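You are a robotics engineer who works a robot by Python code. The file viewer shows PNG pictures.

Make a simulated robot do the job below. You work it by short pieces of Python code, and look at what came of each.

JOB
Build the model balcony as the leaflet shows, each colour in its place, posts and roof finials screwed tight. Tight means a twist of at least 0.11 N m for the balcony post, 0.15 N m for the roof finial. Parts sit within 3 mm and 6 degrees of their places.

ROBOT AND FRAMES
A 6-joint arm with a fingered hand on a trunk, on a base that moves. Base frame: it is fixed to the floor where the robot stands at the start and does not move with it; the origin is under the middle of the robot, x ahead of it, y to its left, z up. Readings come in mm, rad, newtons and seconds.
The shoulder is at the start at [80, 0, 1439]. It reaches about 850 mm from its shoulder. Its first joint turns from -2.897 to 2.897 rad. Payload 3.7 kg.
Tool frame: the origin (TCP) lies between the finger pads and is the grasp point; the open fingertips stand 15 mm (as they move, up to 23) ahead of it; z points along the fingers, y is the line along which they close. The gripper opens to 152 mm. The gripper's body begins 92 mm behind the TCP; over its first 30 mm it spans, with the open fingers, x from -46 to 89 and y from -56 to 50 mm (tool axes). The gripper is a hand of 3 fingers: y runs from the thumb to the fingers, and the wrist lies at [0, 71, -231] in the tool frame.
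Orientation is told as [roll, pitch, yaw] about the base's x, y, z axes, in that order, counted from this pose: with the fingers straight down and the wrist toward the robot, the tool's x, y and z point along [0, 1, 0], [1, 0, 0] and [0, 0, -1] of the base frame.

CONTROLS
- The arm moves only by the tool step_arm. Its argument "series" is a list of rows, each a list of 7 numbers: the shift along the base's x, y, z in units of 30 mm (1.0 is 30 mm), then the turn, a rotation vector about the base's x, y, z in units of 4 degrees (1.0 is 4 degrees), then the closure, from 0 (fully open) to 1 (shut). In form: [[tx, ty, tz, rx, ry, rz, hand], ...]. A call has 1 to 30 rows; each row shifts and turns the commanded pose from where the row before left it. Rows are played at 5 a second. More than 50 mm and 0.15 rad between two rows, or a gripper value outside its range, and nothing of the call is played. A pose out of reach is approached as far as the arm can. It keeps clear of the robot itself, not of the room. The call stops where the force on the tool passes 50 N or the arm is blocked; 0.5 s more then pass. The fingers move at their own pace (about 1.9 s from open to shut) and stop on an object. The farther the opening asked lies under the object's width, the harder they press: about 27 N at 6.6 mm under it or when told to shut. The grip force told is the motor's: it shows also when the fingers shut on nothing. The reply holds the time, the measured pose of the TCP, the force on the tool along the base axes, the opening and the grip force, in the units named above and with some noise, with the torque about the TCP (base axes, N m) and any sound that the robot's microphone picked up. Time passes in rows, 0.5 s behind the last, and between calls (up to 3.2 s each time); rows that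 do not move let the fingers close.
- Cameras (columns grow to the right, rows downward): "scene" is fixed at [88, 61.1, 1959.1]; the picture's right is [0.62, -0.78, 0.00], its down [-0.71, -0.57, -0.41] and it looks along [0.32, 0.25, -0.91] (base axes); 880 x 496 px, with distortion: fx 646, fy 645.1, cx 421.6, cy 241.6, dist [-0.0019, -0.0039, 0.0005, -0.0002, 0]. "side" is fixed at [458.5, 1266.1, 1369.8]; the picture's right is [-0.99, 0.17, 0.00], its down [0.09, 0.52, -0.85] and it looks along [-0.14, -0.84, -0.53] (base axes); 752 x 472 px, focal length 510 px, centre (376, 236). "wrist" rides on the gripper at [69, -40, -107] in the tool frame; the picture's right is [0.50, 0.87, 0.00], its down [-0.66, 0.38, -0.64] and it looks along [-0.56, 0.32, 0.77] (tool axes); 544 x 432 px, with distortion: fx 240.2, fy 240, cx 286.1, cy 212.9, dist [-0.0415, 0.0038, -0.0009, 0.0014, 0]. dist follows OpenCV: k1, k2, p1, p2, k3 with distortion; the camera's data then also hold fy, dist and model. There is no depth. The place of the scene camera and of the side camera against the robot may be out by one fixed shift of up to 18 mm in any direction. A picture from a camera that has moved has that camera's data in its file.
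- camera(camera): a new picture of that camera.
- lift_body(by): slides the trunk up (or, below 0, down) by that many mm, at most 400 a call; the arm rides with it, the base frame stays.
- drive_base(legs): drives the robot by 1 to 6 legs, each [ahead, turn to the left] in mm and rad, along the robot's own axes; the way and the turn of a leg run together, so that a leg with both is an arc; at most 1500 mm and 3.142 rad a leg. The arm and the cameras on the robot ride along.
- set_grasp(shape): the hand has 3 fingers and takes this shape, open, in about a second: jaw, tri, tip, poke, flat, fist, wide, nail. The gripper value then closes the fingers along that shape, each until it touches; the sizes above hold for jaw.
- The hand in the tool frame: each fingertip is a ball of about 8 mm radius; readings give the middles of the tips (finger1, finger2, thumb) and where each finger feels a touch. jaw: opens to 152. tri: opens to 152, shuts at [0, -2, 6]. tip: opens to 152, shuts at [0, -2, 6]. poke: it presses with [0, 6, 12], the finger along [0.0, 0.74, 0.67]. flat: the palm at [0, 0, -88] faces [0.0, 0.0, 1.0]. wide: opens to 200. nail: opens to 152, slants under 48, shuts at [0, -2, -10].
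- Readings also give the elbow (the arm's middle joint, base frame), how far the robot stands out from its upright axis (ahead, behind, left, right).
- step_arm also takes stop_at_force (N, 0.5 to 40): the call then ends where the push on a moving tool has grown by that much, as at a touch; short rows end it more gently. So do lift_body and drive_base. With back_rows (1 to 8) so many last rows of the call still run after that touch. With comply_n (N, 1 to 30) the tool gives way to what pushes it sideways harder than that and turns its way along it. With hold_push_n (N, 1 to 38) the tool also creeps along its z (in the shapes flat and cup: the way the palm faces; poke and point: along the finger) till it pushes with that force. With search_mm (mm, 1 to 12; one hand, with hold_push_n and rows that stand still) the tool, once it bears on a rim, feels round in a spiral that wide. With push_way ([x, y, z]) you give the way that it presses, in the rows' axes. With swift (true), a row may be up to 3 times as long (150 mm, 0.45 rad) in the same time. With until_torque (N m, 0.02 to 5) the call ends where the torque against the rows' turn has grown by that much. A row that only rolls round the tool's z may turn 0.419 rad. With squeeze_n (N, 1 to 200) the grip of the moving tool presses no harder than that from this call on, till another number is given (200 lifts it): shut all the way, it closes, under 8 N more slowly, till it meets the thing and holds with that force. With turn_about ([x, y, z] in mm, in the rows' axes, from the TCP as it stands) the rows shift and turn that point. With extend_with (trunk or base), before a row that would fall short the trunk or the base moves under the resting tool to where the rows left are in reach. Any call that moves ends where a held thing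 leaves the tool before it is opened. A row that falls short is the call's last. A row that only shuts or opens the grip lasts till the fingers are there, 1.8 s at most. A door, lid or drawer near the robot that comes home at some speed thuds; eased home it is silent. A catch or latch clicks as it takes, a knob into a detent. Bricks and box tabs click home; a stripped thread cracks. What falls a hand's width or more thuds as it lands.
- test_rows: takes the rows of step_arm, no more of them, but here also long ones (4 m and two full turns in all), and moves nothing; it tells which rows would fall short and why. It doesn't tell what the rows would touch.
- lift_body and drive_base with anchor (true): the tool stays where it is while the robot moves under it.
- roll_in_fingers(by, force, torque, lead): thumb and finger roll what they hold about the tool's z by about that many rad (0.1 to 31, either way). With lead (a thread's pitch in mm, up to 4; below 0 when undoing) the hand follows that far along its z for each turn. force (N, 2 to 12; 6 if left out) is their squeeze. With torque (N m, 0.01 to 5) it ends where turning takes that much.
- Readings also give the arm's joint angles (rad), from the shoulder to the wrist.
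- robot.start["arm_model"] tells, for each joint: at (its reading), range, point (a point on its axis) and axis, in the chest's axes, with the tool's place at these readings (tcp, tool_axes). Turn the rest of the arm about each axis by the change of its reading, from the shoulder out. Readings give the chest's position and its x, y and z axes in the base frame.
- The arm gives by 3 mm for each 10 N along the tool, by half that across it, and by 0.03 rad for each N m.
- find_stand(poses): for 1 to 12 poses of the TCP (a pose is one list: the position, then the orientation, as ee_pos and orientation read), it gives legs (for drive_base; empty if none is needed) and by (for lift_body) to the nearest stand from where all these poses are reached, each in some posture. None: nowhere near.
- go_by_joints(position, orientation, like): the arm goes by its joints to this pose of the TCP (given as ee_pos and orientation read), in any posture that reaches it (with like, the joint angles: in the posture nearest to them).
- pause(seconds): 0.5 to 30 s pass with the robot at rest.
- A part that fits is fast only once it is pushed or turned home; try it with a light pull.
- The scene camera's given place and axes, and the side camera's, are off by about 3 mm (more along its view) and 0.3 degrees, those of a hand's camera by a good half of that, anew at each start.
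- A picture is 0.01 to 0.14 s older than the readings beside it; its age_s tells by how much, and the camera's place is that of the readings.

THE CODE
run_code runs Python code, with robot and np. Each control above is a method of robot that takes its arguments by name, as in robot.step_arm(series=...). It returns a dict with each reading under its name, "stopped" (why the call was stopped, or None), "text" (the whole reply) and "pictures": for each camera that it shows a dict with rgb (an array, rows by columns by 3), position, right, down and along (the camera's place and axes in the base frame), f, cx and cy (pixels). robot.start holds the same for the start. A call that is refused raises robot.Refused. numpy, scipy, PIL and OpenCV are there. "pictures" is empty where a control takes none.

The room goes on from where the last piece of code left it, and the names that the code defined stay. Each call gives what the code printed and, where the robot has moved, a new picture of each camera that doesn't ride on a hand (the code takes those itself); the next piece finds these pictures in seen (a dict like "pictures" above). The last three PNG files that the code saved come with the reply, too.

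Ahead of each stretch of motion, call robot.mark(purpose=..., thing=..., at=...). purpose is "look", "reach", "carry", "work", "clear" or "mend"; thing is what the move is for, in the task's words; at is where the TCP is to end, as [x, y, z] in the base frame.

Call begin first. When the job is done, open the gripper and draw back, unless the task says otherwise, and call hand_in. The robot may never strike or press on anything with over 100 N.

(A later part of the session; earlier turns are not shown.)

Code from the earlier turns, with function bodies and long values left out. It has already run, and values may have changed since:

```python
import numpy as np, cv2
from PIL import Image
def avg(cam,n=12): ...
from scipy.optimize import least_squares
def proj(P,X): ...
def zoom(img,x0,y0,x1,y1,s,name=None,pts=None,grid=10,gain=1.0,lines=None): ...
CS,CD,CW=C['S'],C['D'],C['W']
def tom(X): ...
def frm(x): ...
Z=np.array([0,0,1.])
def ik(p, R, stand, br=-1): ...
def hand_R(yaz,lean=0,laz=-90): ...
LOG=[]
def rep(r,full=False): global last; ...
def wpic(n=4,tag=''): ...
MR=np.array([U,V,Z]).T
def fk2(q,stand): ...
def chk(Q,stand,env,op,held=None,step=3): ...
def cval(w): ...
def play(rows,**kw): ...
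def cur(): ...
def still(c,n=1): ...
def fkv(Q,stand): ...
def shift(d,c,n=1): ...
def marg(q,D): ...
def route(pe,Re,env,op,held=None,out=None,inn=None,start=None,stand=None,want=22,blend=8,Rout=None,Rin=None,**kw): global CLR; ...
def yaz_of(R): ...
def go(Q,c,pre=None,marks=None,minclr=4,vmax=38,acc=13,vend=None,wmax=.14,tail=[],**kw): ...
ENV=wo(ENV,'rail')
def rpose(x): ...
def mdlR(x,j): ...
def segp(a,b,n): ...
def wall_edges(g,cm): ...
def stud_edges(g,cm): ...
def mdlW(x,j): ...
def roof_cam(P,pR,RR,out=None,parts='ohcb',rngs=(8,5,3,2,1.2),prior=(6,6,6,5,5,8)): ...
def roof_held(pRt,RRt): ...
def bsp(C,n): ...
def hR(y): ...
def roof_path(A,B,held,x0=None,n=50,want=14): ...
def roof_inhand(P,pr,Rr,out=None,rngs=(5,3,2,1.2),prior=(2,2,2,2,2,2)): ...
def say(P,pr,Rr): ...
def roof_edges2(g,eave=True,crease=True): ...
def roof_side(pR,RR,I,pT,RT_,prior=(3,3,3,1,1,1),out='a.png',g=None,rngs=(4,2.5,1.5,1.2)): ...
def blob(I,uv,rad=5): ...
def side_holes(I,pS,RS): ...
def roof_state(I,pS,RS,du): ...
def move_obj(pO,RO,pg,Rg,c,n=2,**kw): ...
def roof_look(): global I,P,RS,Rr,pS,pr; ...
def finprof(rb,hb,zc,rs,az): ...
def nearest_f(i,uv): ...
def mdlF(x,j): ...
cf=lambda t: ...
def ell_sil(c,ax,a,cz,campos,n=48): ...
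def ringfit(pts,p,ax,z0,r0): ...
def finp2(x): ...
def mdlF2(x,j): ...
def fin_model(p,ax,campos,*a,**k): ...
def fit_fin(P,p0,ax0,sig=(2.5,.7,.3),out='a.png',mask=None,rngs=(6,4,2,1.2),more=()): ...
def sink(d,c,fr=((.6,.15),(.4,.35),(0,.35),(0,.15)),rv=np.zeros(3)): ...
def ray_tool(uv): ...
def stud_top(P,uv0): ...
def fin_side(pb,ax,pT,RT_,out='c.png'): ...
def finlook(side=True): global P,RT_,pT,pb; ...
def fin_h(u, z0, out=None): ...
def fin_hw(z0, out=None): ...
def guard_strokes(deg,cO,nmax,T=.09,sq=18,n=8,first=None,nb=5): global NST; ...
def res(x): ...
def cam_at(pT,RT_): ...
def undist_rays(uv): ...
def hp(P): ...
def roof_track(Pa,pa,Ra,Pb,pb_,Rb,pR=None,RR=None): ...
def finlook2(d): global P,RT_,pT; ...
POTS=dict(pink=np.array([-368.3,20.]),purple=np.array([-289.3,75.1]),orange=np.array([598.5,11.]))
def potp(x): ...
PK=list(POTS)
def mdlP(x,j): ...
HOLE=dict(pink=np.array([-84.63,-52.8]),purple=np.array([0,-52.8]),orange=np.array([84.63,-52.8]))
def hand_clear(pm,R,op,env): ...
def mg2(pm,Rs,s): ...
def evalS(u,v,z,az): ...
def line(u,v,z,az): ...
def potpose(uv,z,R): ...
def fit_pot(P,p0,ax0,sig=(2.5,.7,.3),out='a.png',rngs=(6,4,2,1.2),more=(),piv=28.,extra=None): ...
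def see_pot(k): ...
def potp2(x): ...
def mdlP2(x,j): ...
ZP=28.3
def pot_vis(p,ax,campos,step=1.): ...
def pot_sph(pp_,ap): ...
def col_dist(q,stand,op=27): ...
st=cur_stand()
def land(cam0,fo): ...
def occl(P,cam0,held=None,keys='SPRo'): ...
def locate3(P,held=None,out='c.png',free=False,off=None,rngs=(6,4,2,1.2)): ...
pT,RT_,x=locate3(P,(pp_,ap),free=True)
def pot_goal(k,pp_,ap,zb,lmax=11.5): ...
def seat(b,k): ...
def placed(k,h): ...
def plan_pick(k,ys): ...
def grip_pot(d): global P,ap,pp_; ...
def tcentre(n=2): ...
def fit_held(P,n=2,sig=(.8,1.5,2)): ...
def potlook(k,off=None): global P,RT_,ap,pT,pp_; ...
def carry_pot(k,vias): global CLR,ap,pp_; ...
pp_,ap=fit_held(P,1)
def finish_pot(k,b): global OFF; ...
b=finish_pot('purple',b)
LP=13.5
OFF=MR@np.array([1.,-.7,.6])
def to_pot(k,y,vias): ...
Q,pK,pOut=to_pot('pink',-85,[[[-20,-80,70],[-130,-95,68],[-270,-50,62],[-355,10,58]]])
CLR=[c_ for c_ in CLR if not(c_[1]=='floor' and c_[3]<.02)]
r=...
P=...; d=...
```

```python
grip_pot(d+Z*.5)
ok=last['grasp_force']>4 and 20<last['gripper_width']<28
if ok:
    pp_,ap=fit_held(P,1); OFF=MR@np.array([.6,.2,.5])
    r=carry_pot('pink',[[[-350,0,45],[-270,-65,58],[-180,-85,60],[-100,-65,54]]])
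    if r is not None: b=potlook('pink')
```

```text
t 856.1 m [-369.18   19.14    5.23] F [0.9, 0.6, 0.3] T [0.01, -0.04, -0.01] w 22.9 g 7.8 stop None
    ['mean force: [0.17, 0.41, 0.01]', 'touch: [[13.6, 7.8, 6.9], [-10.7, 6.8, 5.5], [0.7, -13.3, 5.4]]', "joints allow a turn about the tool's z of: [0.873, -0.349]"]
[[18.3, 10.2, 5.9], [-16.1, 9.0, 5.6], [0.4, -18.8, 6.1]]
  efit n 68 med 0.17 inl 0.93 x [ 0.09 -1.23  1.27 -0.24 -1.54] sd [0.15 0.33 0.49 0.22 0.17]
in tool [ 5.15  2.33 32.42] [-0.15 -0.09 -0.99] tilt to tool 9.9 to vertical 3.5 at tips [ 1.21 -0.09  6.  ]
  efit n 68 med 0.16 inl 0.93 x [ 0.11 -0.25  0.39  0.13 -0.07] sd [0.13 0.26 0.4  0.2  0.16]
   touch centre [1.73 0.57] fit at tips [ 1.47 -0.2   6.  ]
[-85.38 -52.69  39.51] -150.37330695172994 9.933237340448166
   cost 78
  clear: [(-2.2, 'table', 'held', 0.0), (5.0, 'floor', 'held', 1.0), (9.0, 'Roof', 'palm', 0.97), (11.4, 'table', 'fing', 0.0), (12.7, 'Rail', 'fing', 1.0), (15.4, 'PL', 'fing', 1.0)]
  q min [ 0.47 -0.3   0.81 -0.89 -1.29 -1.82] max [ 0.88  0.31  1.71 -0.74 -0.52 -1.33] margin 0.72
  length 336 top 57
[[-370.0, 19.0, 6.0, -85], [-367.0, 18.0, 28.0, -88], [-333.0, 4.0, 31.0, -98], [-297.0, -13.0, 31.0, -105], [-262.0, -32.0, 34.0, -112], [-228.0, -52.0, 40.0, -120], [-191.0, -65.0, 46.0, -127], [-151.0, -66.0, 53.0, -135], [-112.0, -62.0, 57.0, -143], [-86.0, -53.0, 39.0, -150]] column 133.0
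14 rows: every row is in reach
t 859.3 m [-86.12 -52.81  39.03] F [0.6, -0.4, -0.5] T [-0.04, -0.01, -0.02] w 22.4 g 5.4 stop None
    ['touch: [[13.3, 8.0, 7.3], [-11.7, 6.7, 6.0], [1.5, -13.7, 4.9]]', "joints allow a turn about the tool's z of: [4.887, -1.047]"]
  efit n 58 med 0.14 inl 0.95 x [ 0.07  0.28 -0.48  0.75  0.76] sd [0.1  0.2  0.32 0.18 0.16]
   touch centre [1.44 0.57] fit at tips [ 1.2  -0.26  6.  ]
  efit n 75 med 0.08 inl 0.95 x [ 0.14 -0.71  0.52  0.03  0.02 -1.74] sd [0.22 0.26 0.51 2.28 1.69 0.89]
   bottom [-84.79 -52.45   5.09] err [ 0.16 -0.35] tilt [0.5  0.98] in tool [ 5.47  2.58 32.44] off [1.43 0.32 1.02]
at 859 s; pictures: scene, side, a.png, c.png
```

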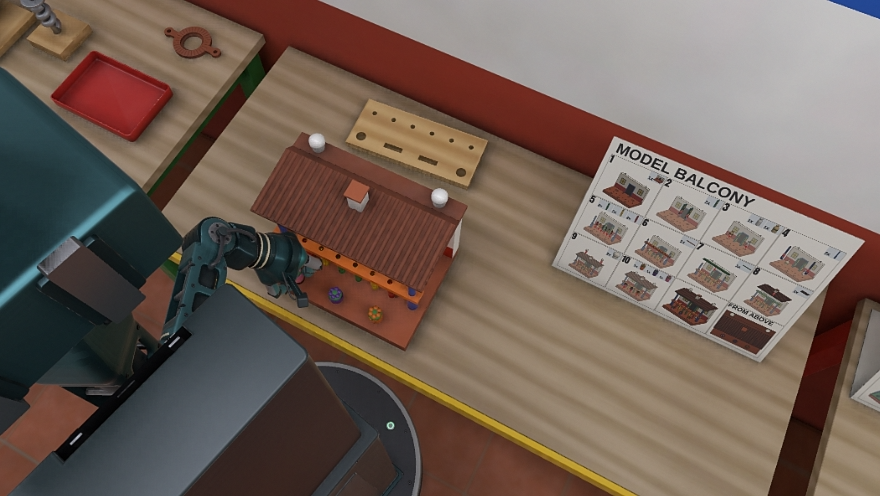

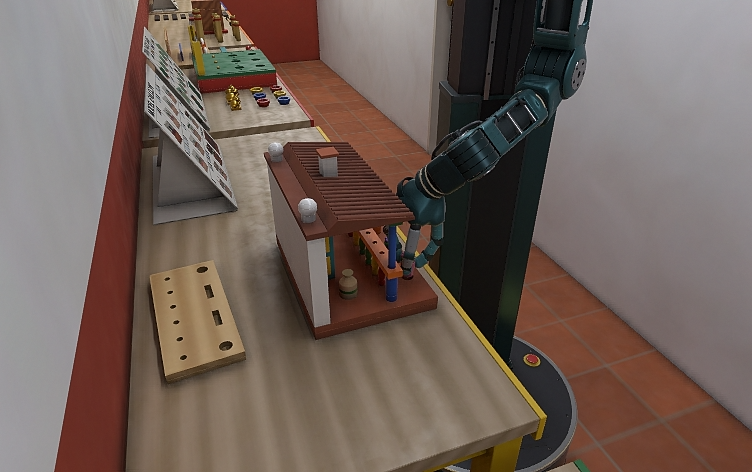

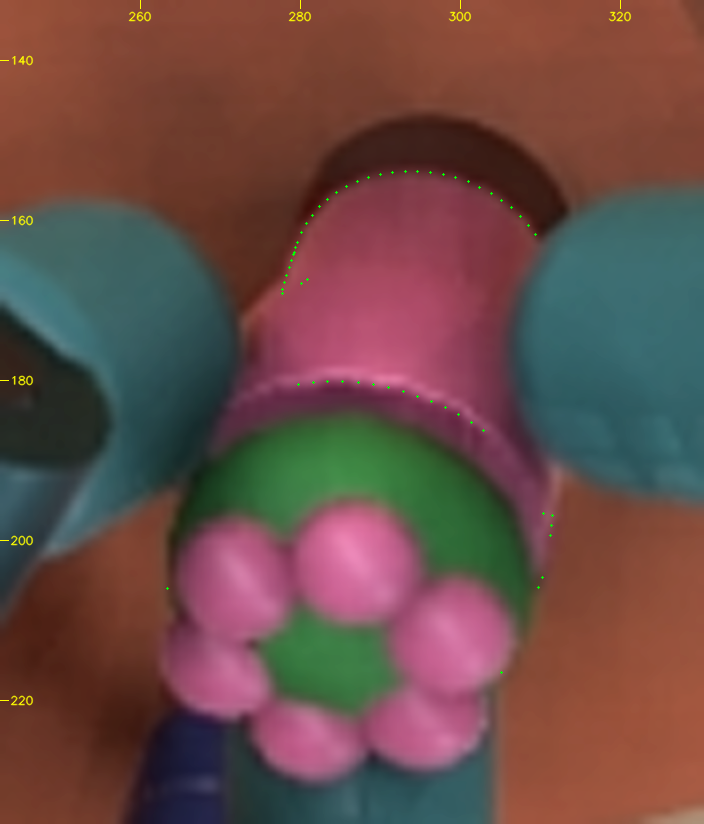

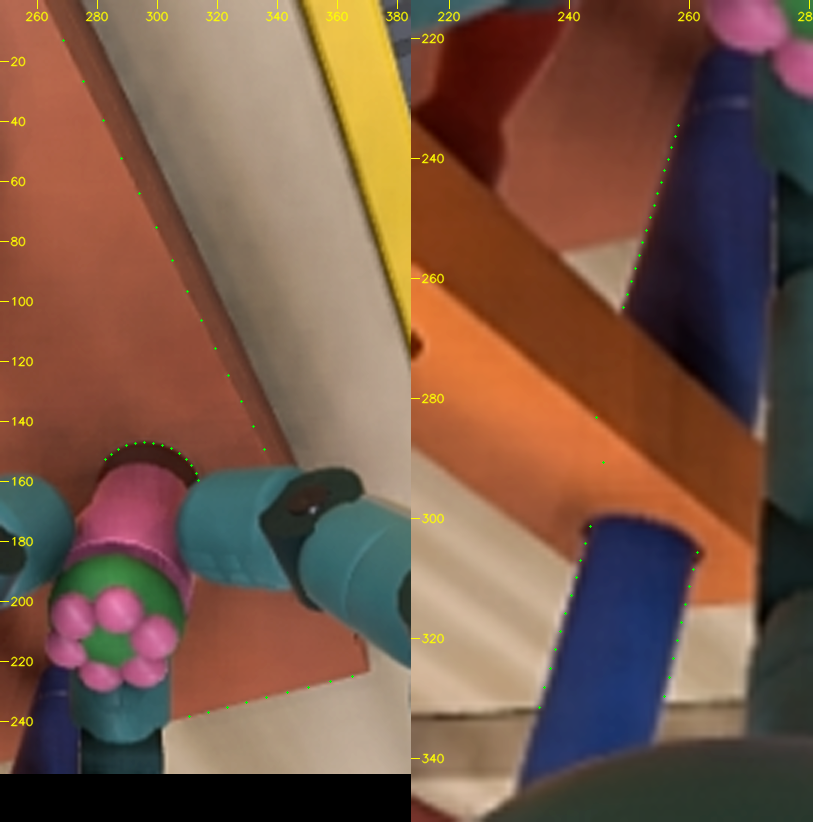

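```python
b=finish_pot('pink',b)
```

```text
t 861.9 m [-85.35 -51.54  21.13] F [0.0, -0.3, 0.8] T [0.0, -0.02, 0.02] w 22.5 g 6.8 stop stopped in row 9: the force on the tool changed by as much as was asked; the commanded pose now lies on the row's line, as far along as the tool got
    ['touch: [[13.1, 7.6, 6.8], [-11.2, 6.2, 5.9], [1.2, -12.8, 5.0]]', "joints allow a turn about the tool's z of: [4.887, -0.873]", "stopped in row 9: the force on the tool changed by as much as was asked; the commanded pose now lies on the row's line, as far along as the tool got"]
  efit n 54 med 0.16 inl 0.83 x [ 1.13  1.89 -2.5  -3.5  -2.83  4.19] sd [0.25 0.42 0.48 2.51 2.06 1.61]
   seated bottom [-86.62 -48.77 -14.37]
at 862 s; pictures: scene, side, c.png, a.png
```

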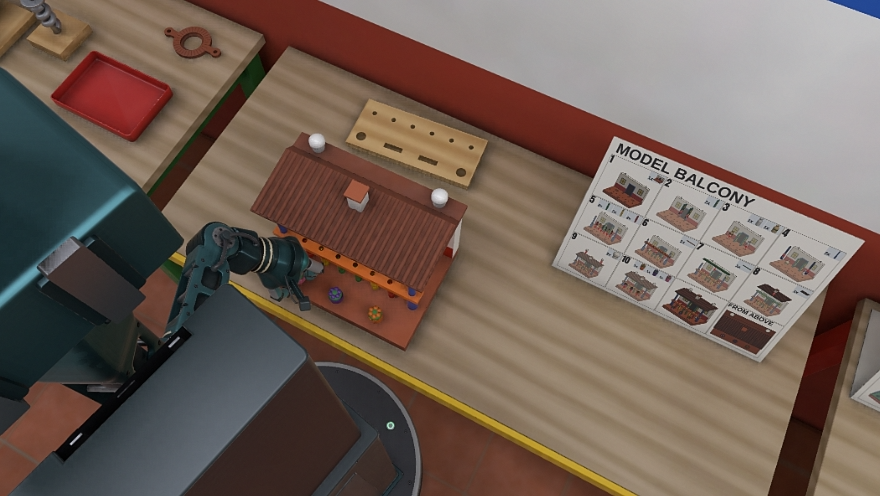

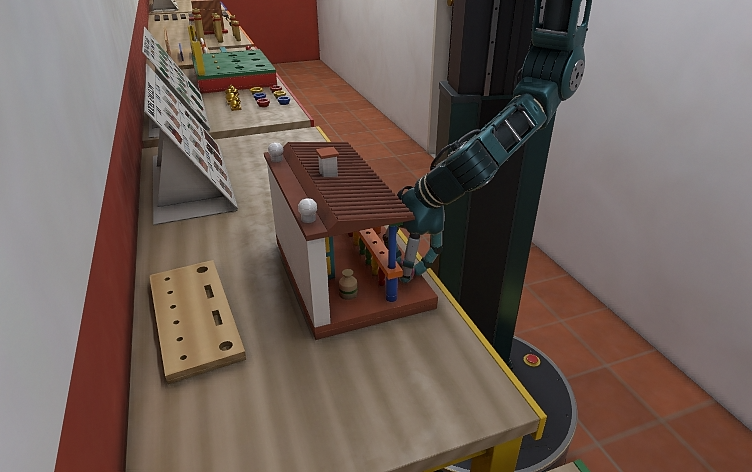

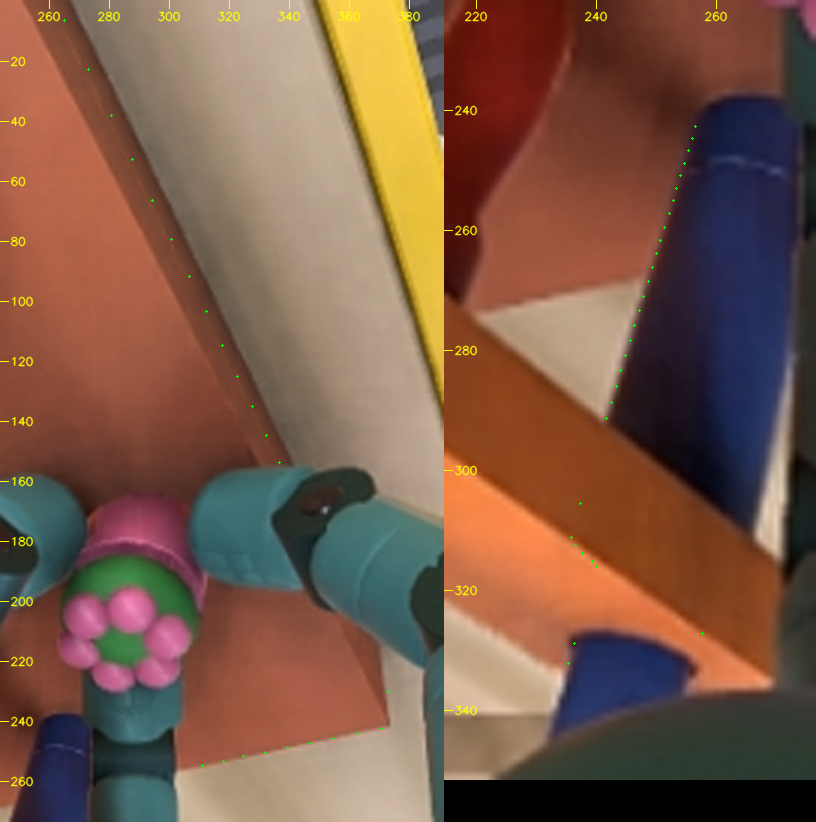

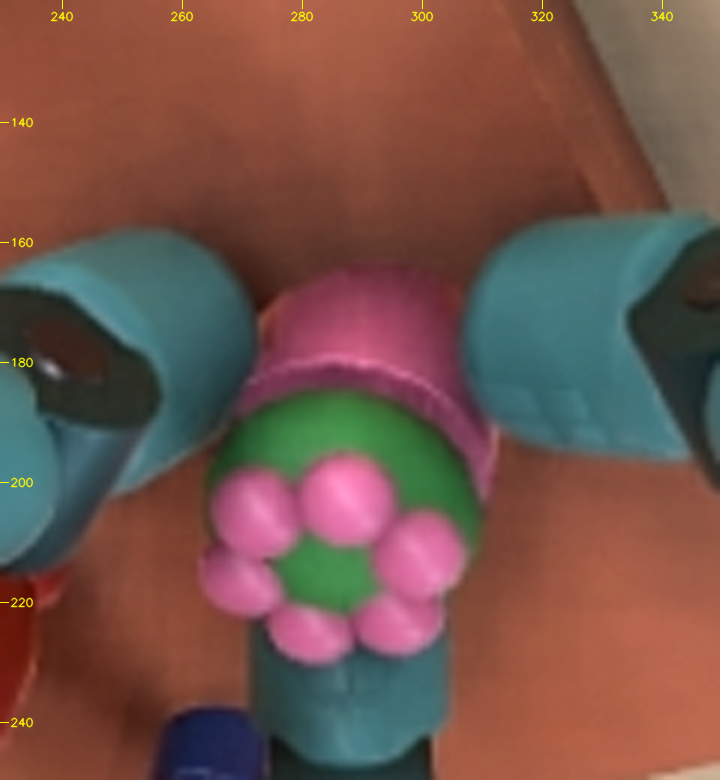

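```python
placed('pink','p0'); p0,R0=cur(); pT=frm(np.r_[HOLE['pink'],-12.3])-R0@pp_; RT_=R0; print(tom(pT),tom(p0))
out=(-RT_[:,2]*.35+Z*.65)*36; pE=frm([-115,-175,135]); RE=hand_R(-150,8,-90)
Q=route(pE,RE,ENV,42,out=out,Rout=hand_R(-150,13,-90),start=(pT+Z*2,RT_),want=25,vias=[[[-88,-75,72],[-95,-105,90],[-105,-135,108],[-112,-162,126]]])
print('end clear when open',hand_clear(tom(pE),RE,152,ENV)[:2],col_dist(Q[-1],st,152),marg(Q[-1:],np.array([ik(pE,RE,st)[3]])))
CLR=[c_ for c_ in CLR if not(c_[1]=='floor' and c_[3]<.03)]
r=go(Q,lambda t:cval(42) if t<.55 else cval(42)*(1-(t-.55)/.45),pre=(('clear','pink pot',pE),still(cval(35))+shift(Z*2,cval(42))),minclr=3.5,tail=still(0.,1))
if r is not None:
    ISf=avg('scene',12); IDf=avg('side',12); P=wpic(6,'final')
    zoom(ISf['rgb'],235,115,485,360,5,'a.png',gain=1.3,grid=0); zoom(IDf['rgb'],250,130,460,345,5,'b.png',gain=1.4,grid=0); zoom(P['rgb'],0,0,544,432,2,'c.png',grid=0,gain=1.2)
```

```text
[-85.29 -52.5   20.69] [-86.54 -50.14  20.77]
   cost 11
  clear: [(2.0, 'floor', 'fing', 0.0), (4.0, 'Potpink', 'fing', 0.0), (7.2, 'Roof', 'palm', 0.16), (7.3, 'Rail', 'fing', 0.0), (12.1, 'PLc', 'fing', 0.0), (13.6, 'PL', 'fing', 0.0)]
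  q min [ 0.3  -0.47  1.53 -0.84 -1.93 -1.36] max [ 0.88 -0.21  2.15 -0.76 -1.25 -1.19] margin 0.08
  length 182 top 135
end clear when open [(102.1, 'Roof', 'fing'), (114.6, 'Beam', 'fing')] 121.7 [-0.28]
9 rows: would fall short: row 5, 6, 7, 8 (row 5: the arm would meet the robot's body; short by 7.0 mm and 0.0 rad; the last pose is in reach with the trunk moved by -750.0 mm; with extend_with the robot looks for a place from which the rows are in reach)
NOT RUN
at 862 s; pictures: scene, side
```

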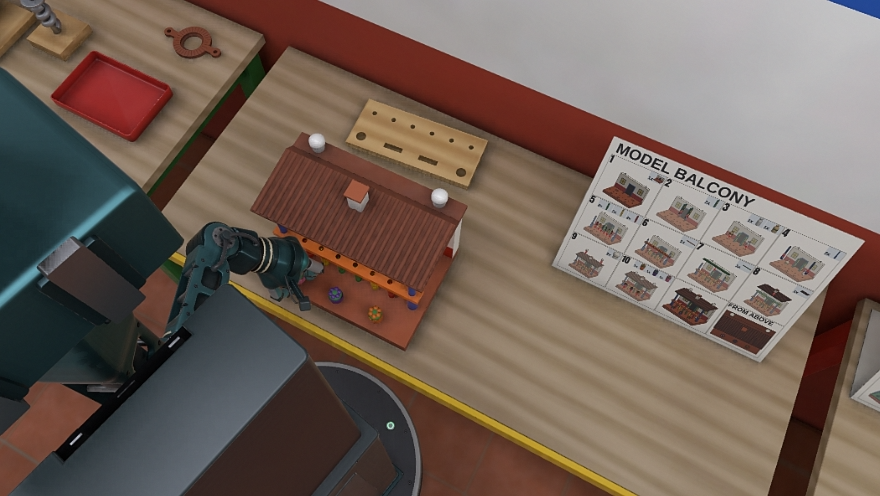

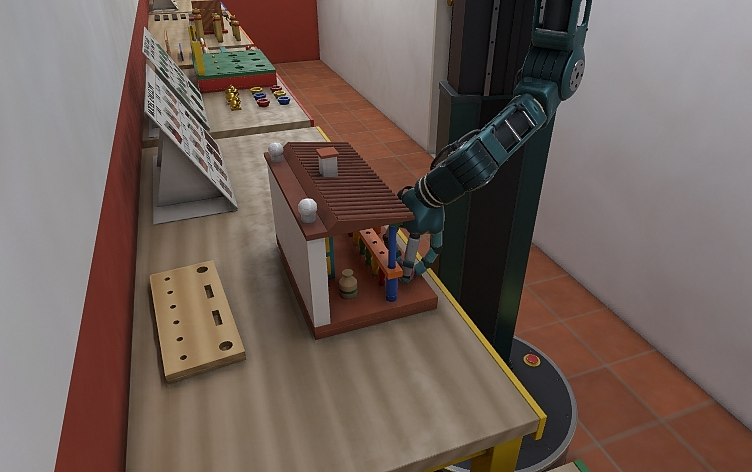

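```python
pE=frm([-245,-160,125]); RE=hand_R(-122,8,-80)
Q=route(pE,RE,ENV,42,out=out,Rout=hand_R(-150,13,-90),start=(pT+Z*2,RT_),want=25,vias=[[[-95,-72,72],[-130,-100,88],[-180,-128,104],[-225,-150,118]]])
print('end clear when open',hand_clear(tom(pE),RE,152,ENV)[:2],col_dist(Q[-1],st,152),marg(Q,np.array([ik(*fk2(q_,st),st)[3] for q_ in Q])).min())
opf=lambda t:42 if t<.6 else 42+110*(t-.6)/.4
CLR=chk(Q,st,ENV,opf); CLR=[c_ for c_ in CLR if not(c_[1]=='floor' and c_[3]<.03)]
r=go(Q,lambda t:cval(opf(t)),pre=(('clear','pink pot',pE),still(cval(35))+shift(Z*2,cval(42))),minclr=3.5,tail=still(0.,1))
if r is not None:
    ISf=avg('scene',12); IDf=avg('side',12); P=wpic(6,'final')
    zoom(ISf['rgb'],235,115,485,360,5,'a.png',gain=1.3,grid=0); zoom(IDf['rgb'],250,130,460,345,5,'b.png',gain=1.4,grid=0)
```

```text
cost 25
  clear: [(2.0, 'floor', 'fing', 0.0), (4.0, 'Potpink', 'fing', 0.0), (7.1, 'Roof', 'palm', 0.15), (7.3, 'Rail', 'fing', 0.0), (12.1, 'PLc', 'fing', 0.0), (13.6, 'PL', 'fing', 0.0)]
  q min [ 0.05 -0.3   1.53 -0.84 -1.81 -1.42] max [ 0.88 -0.2   1.91 -0.82 -1.25 -1.32] margin 0.20
  length 238 top 125
end clear when open [(70.6, 'Roof', 'fing'), (87.4, 'Beam', 'fing')] 246.7 0.09788744635332136
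  clear: [(2.0, 'floor', 'fing', 0.0), (4.0, 'Potpink', 'fing', 0.0), (7.1, 'Roof', 'palm', 0.15), (7.3, 'Rail', 'fing', 0.0), (12.1, 'PLc', 'fing', 0.0), (13.6, 'PL', 'fing', 0.0)]
  q min [ 0.05 -0.3   1.53 -0.84 -1.81 -1.42] max [ 0.88 -0.2   1.91 -0.82 -1.25 -1.32] margin 0.20
10 rows: every row is in reach
t 863.6 m [-85.31 -51.34  23.73] F [-0.9, -0.4, 0.6] T [0.02, 0.01, 0.01] w 43.6 g 0.0 stop None
    ["joints allow a turn about the tool's z of: [4.887, -0.873]"]
t 866.1 m [-246.29 -157.63  124.93] F [-0.6, 0.0, -0.3] T [0.04, 0.0, -0.01] w 112.9 g 0.1 stop None
    ["joints allow a turn about the tool's z of: [0.349, -0.873]"]
at 867 s; pictures: scene, side, a.png, b.png
```

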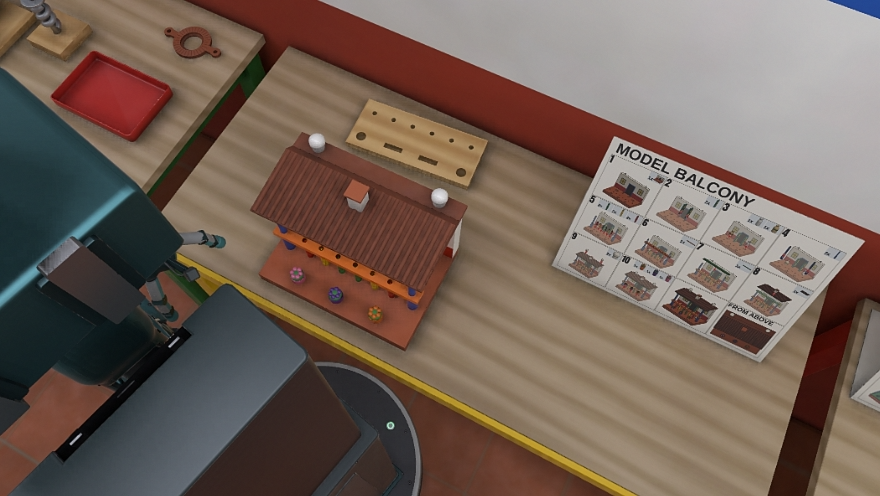

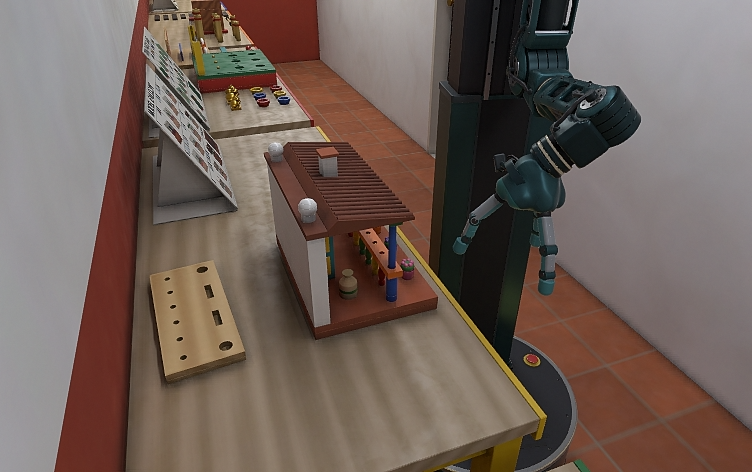

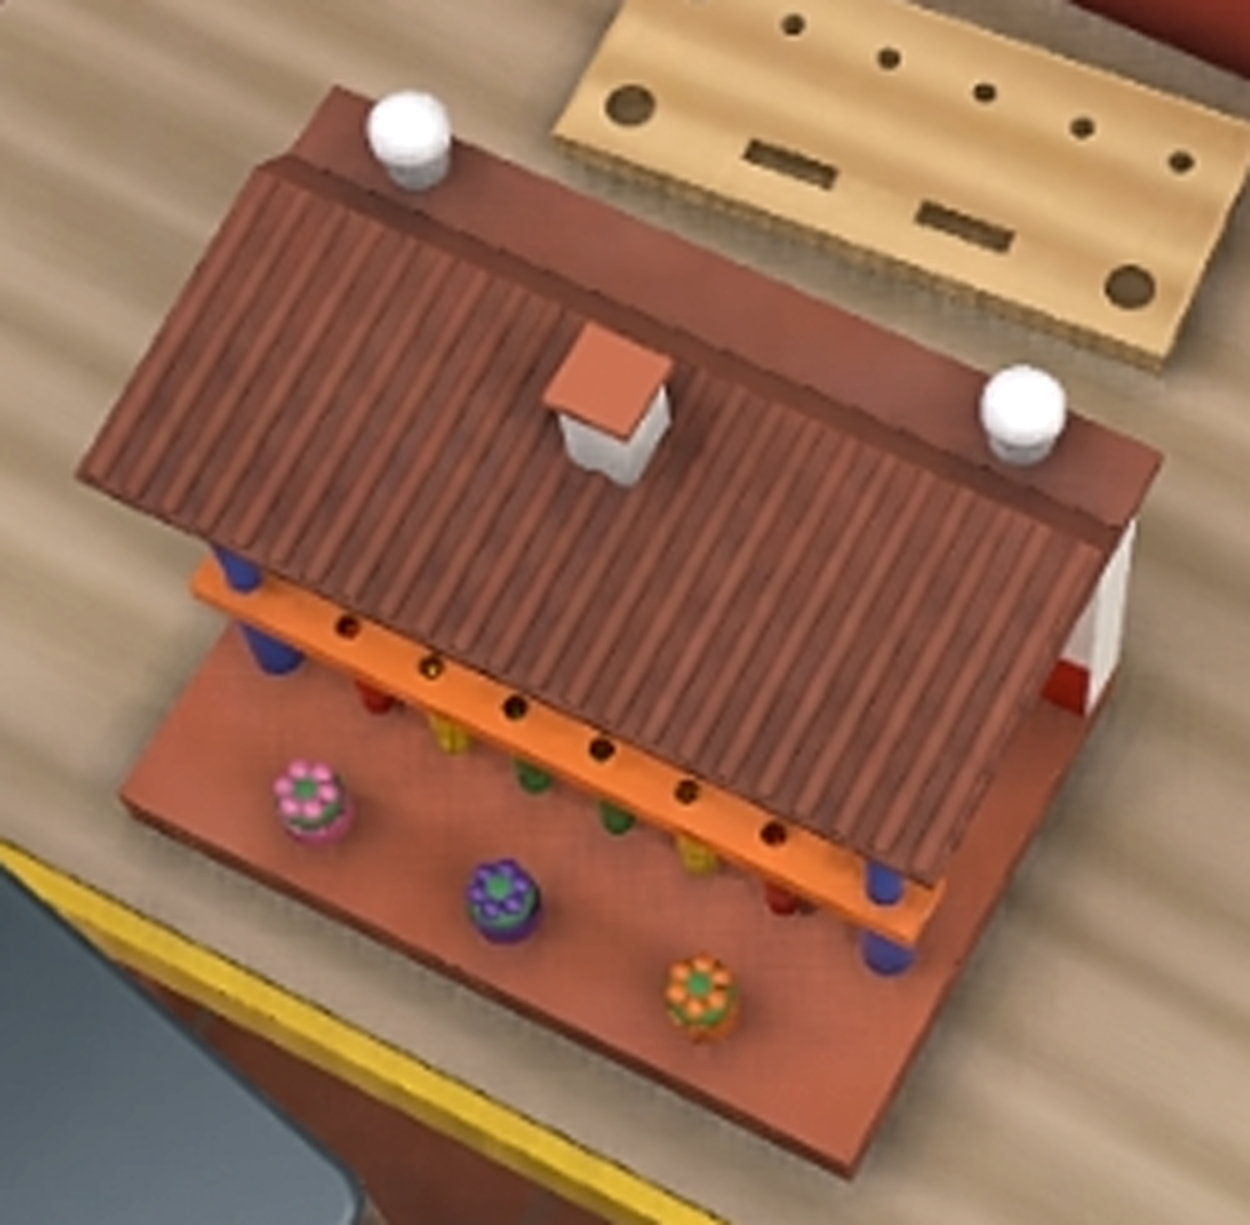

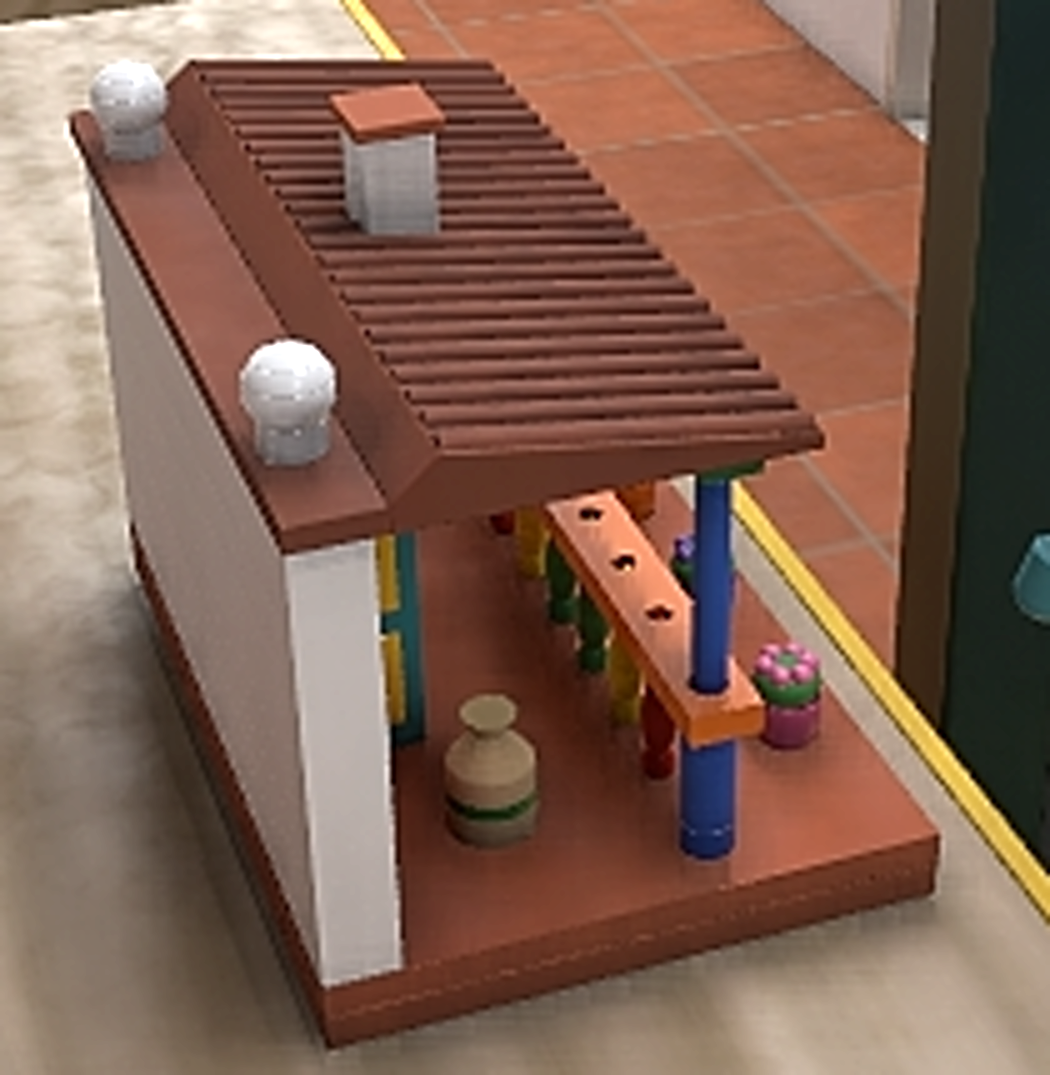

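```python
ims=[]
for k in PK:
    top=proj(CS,frm(np.r_[HOLE[k],-12+45.5]))[0]; x0,y0=np.round(top).astype(int); a=ISf['f32'][y0-3:y0+4,x0-3:x0+4].astype(float); w=np.clip(a[...,1]-np.maximum(a[...,0],a[...,2]),0,None); yy,xx=np.mgrid[-3:4,-3:4]; w*=(xx**2+yy**2<=6.5)
    c=np.array([x0+(w*xx).sum()/w.sum(),y0+(w*yy).sum()/w.sum()]); s_=least_squares(lambda x:proj(CS,frm([x[0],x[1],33.5]))[0]-c,HOLE[k]); print(k,'top off its axis (mm)',s_.x-HOLE[k])
    ims.append(zoom(ISf['rgb'],x0-14,y0-12,x0+14,y0+16,14,None,grid=0,gain=1.3,pts=[top]))
Image.fromarray(np.hstack(ims)).save('a.png')
p0,R0=cur(); pS2,RS2=roof_side(frm([0,132.8,172]),MR,IDf,p0,R0,prior=(.5,2,2,1,1,1),out=None)
for u in(-119.2,119.2): print('finial',u,fin_h(u,182))
print([ (l['time_s'],x) for l in LOG for x in l['text'].split('\n') if any(w in x.lower() for w in('crack','thud','sound','heard','click','bump','slip','left the'))])
print('max force',max(np.linalg.norm(l['force']) for l in LOG if l.get('force') is not None))
zoom(ISf['rgb'],550,130,870,365,5,'b.png',grid=0,gain=1.1)
```

```text
pink top off its axis (mm) [0.85 0.35]
purple top off its axis (mm) [ 0.44 -0.49]
orange top off its axis (mm) [-0.44  0.44]
  efit n 206 med 0.08 inl 0.91 x [-0.05  0.19  0.17  0.03  0.33  0.11] sd [0.48 0.11 0.28 0.1  0.05 0.04]
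    side: holes [array([-119.25,  132.77,  172.85]), array([119.15, 133.21, 171.49])] rot [0.03 0.33 0.11]
finial -119.2 (np.float64(182.07205868746863), np.float64(133.14525872605896))
finial 119.2 (np.float64(182.27583704004445), np.float64(132.96378831906236))
[]
max force 3.9862262855989496
at 867 s; pictures: a.png, b.png
```

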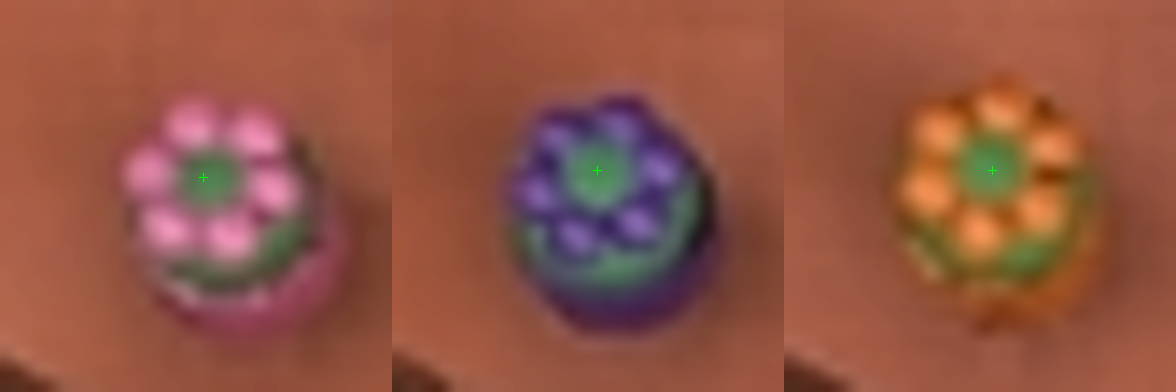

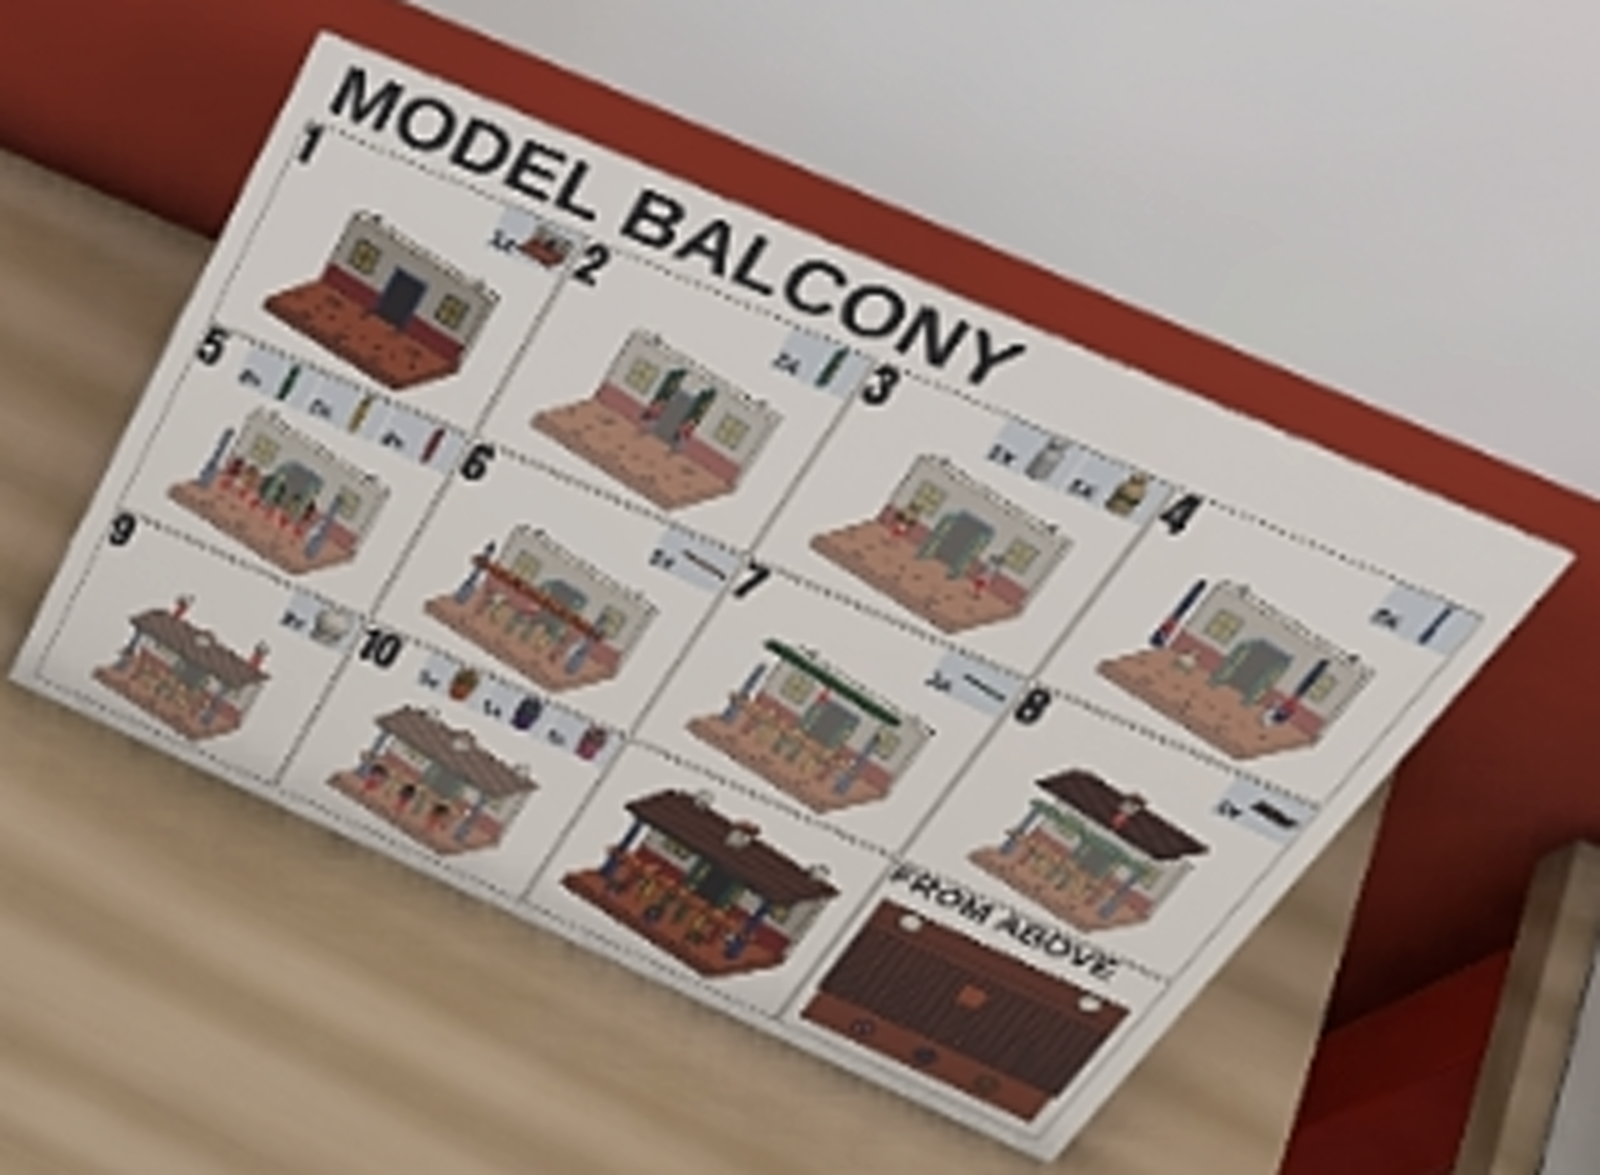

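```python
from PIL import Image
for c in ["scene","side","wrist"]:
    r = robot.camera(camera=c)
    p = r["pictures"][c]
    im = Image.fromarray(np.asarray(p["rgb"]).astype(np.uint8))
    im = im.resize((im.width*2, im.height*2), Image.LANCZOS)
    im.save(f"last_{c}.png")
print(r["text"])
```

```text
taken
at 867 s; pictures: last_scene.png, last_side.png, last_wrist.png
```

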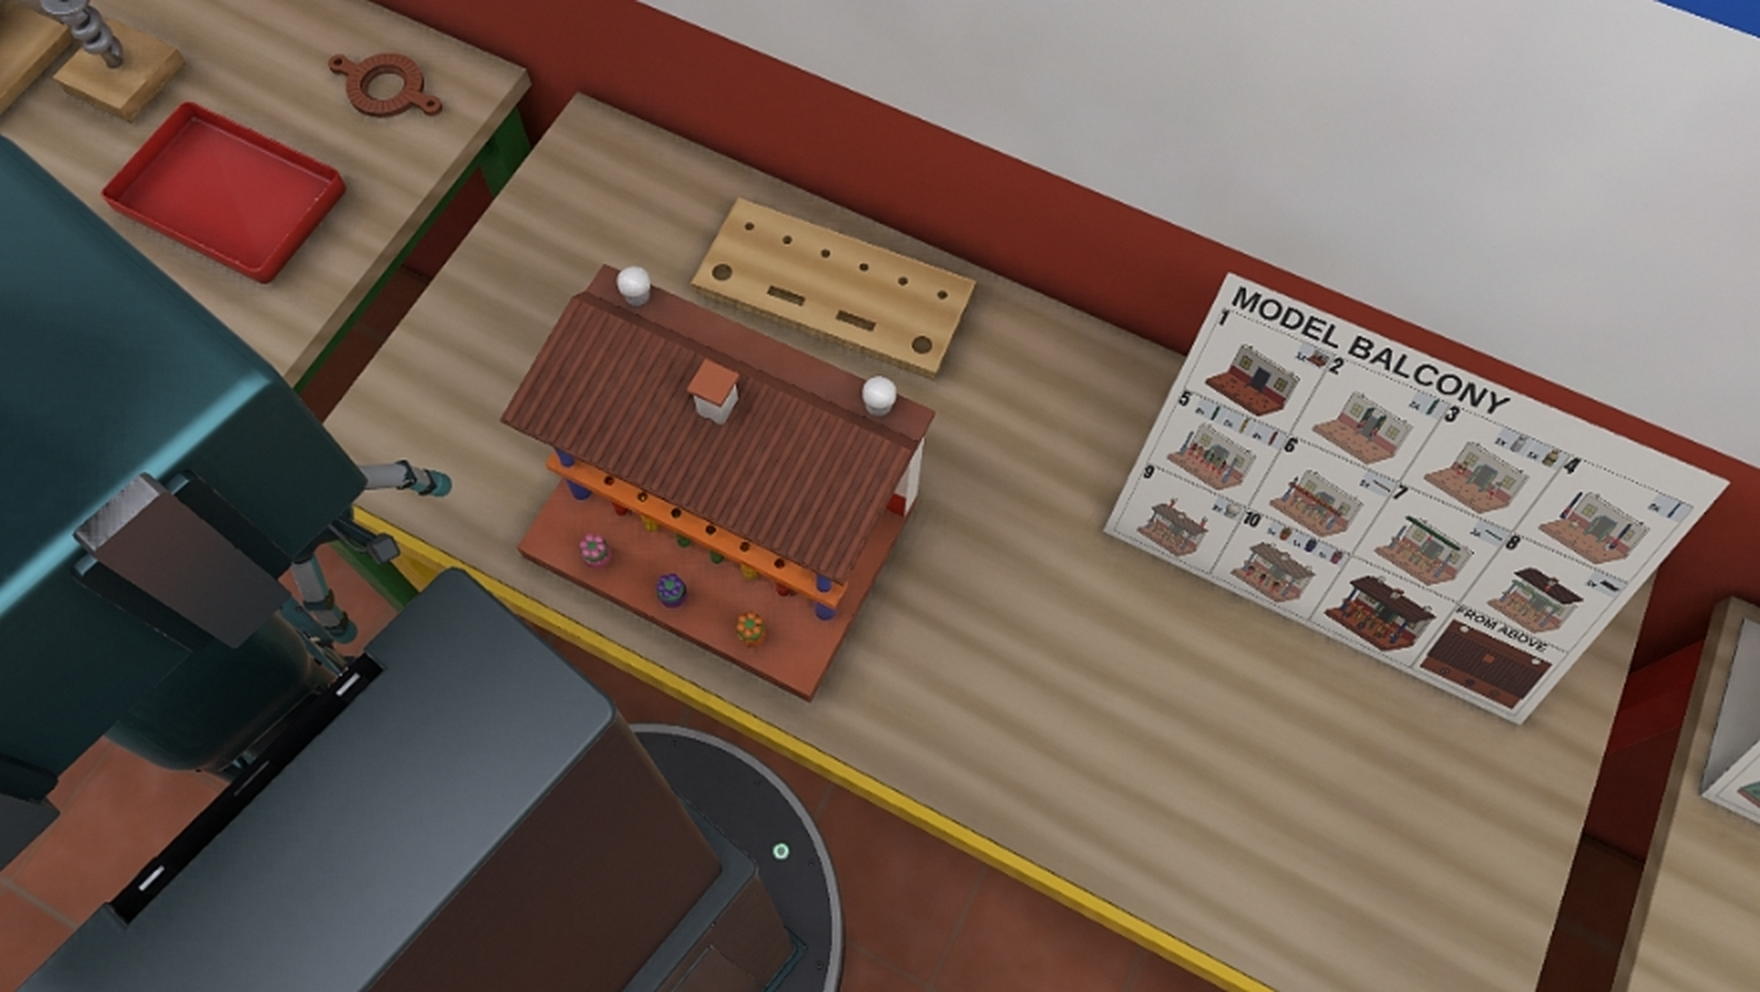

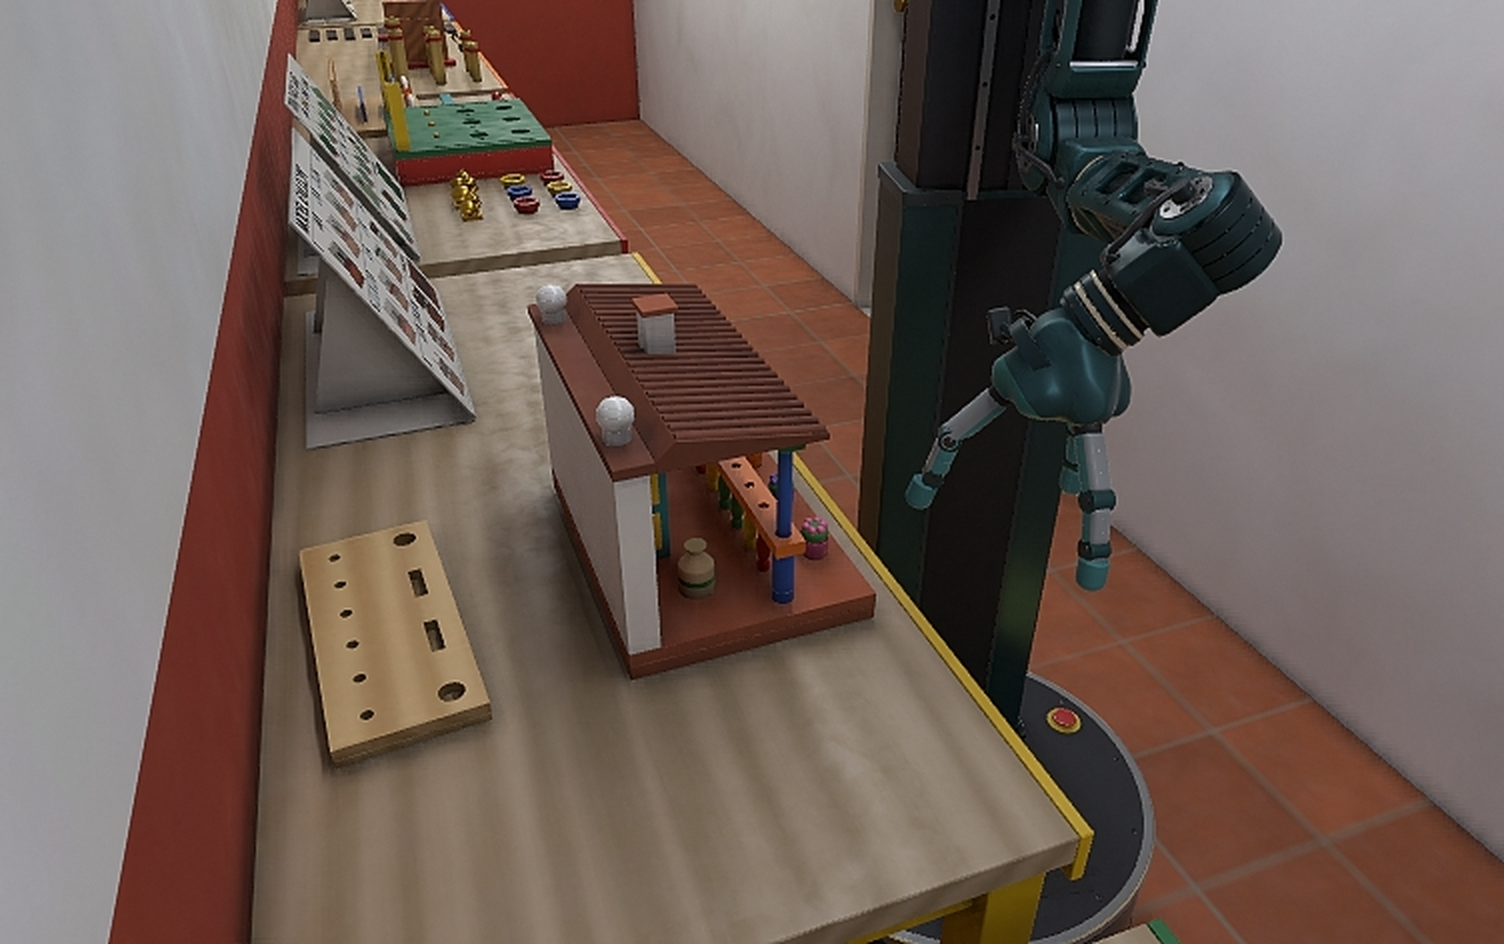

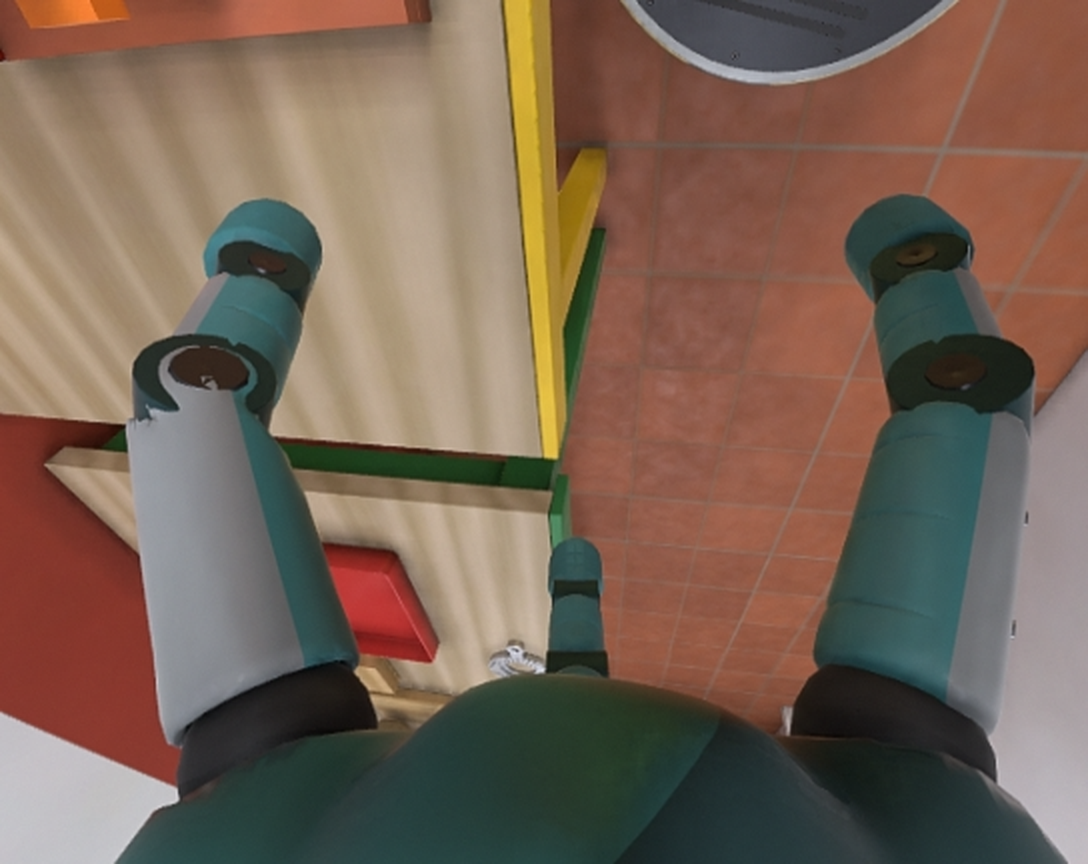

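Request:
hand_in()

```text
Handed in.
```

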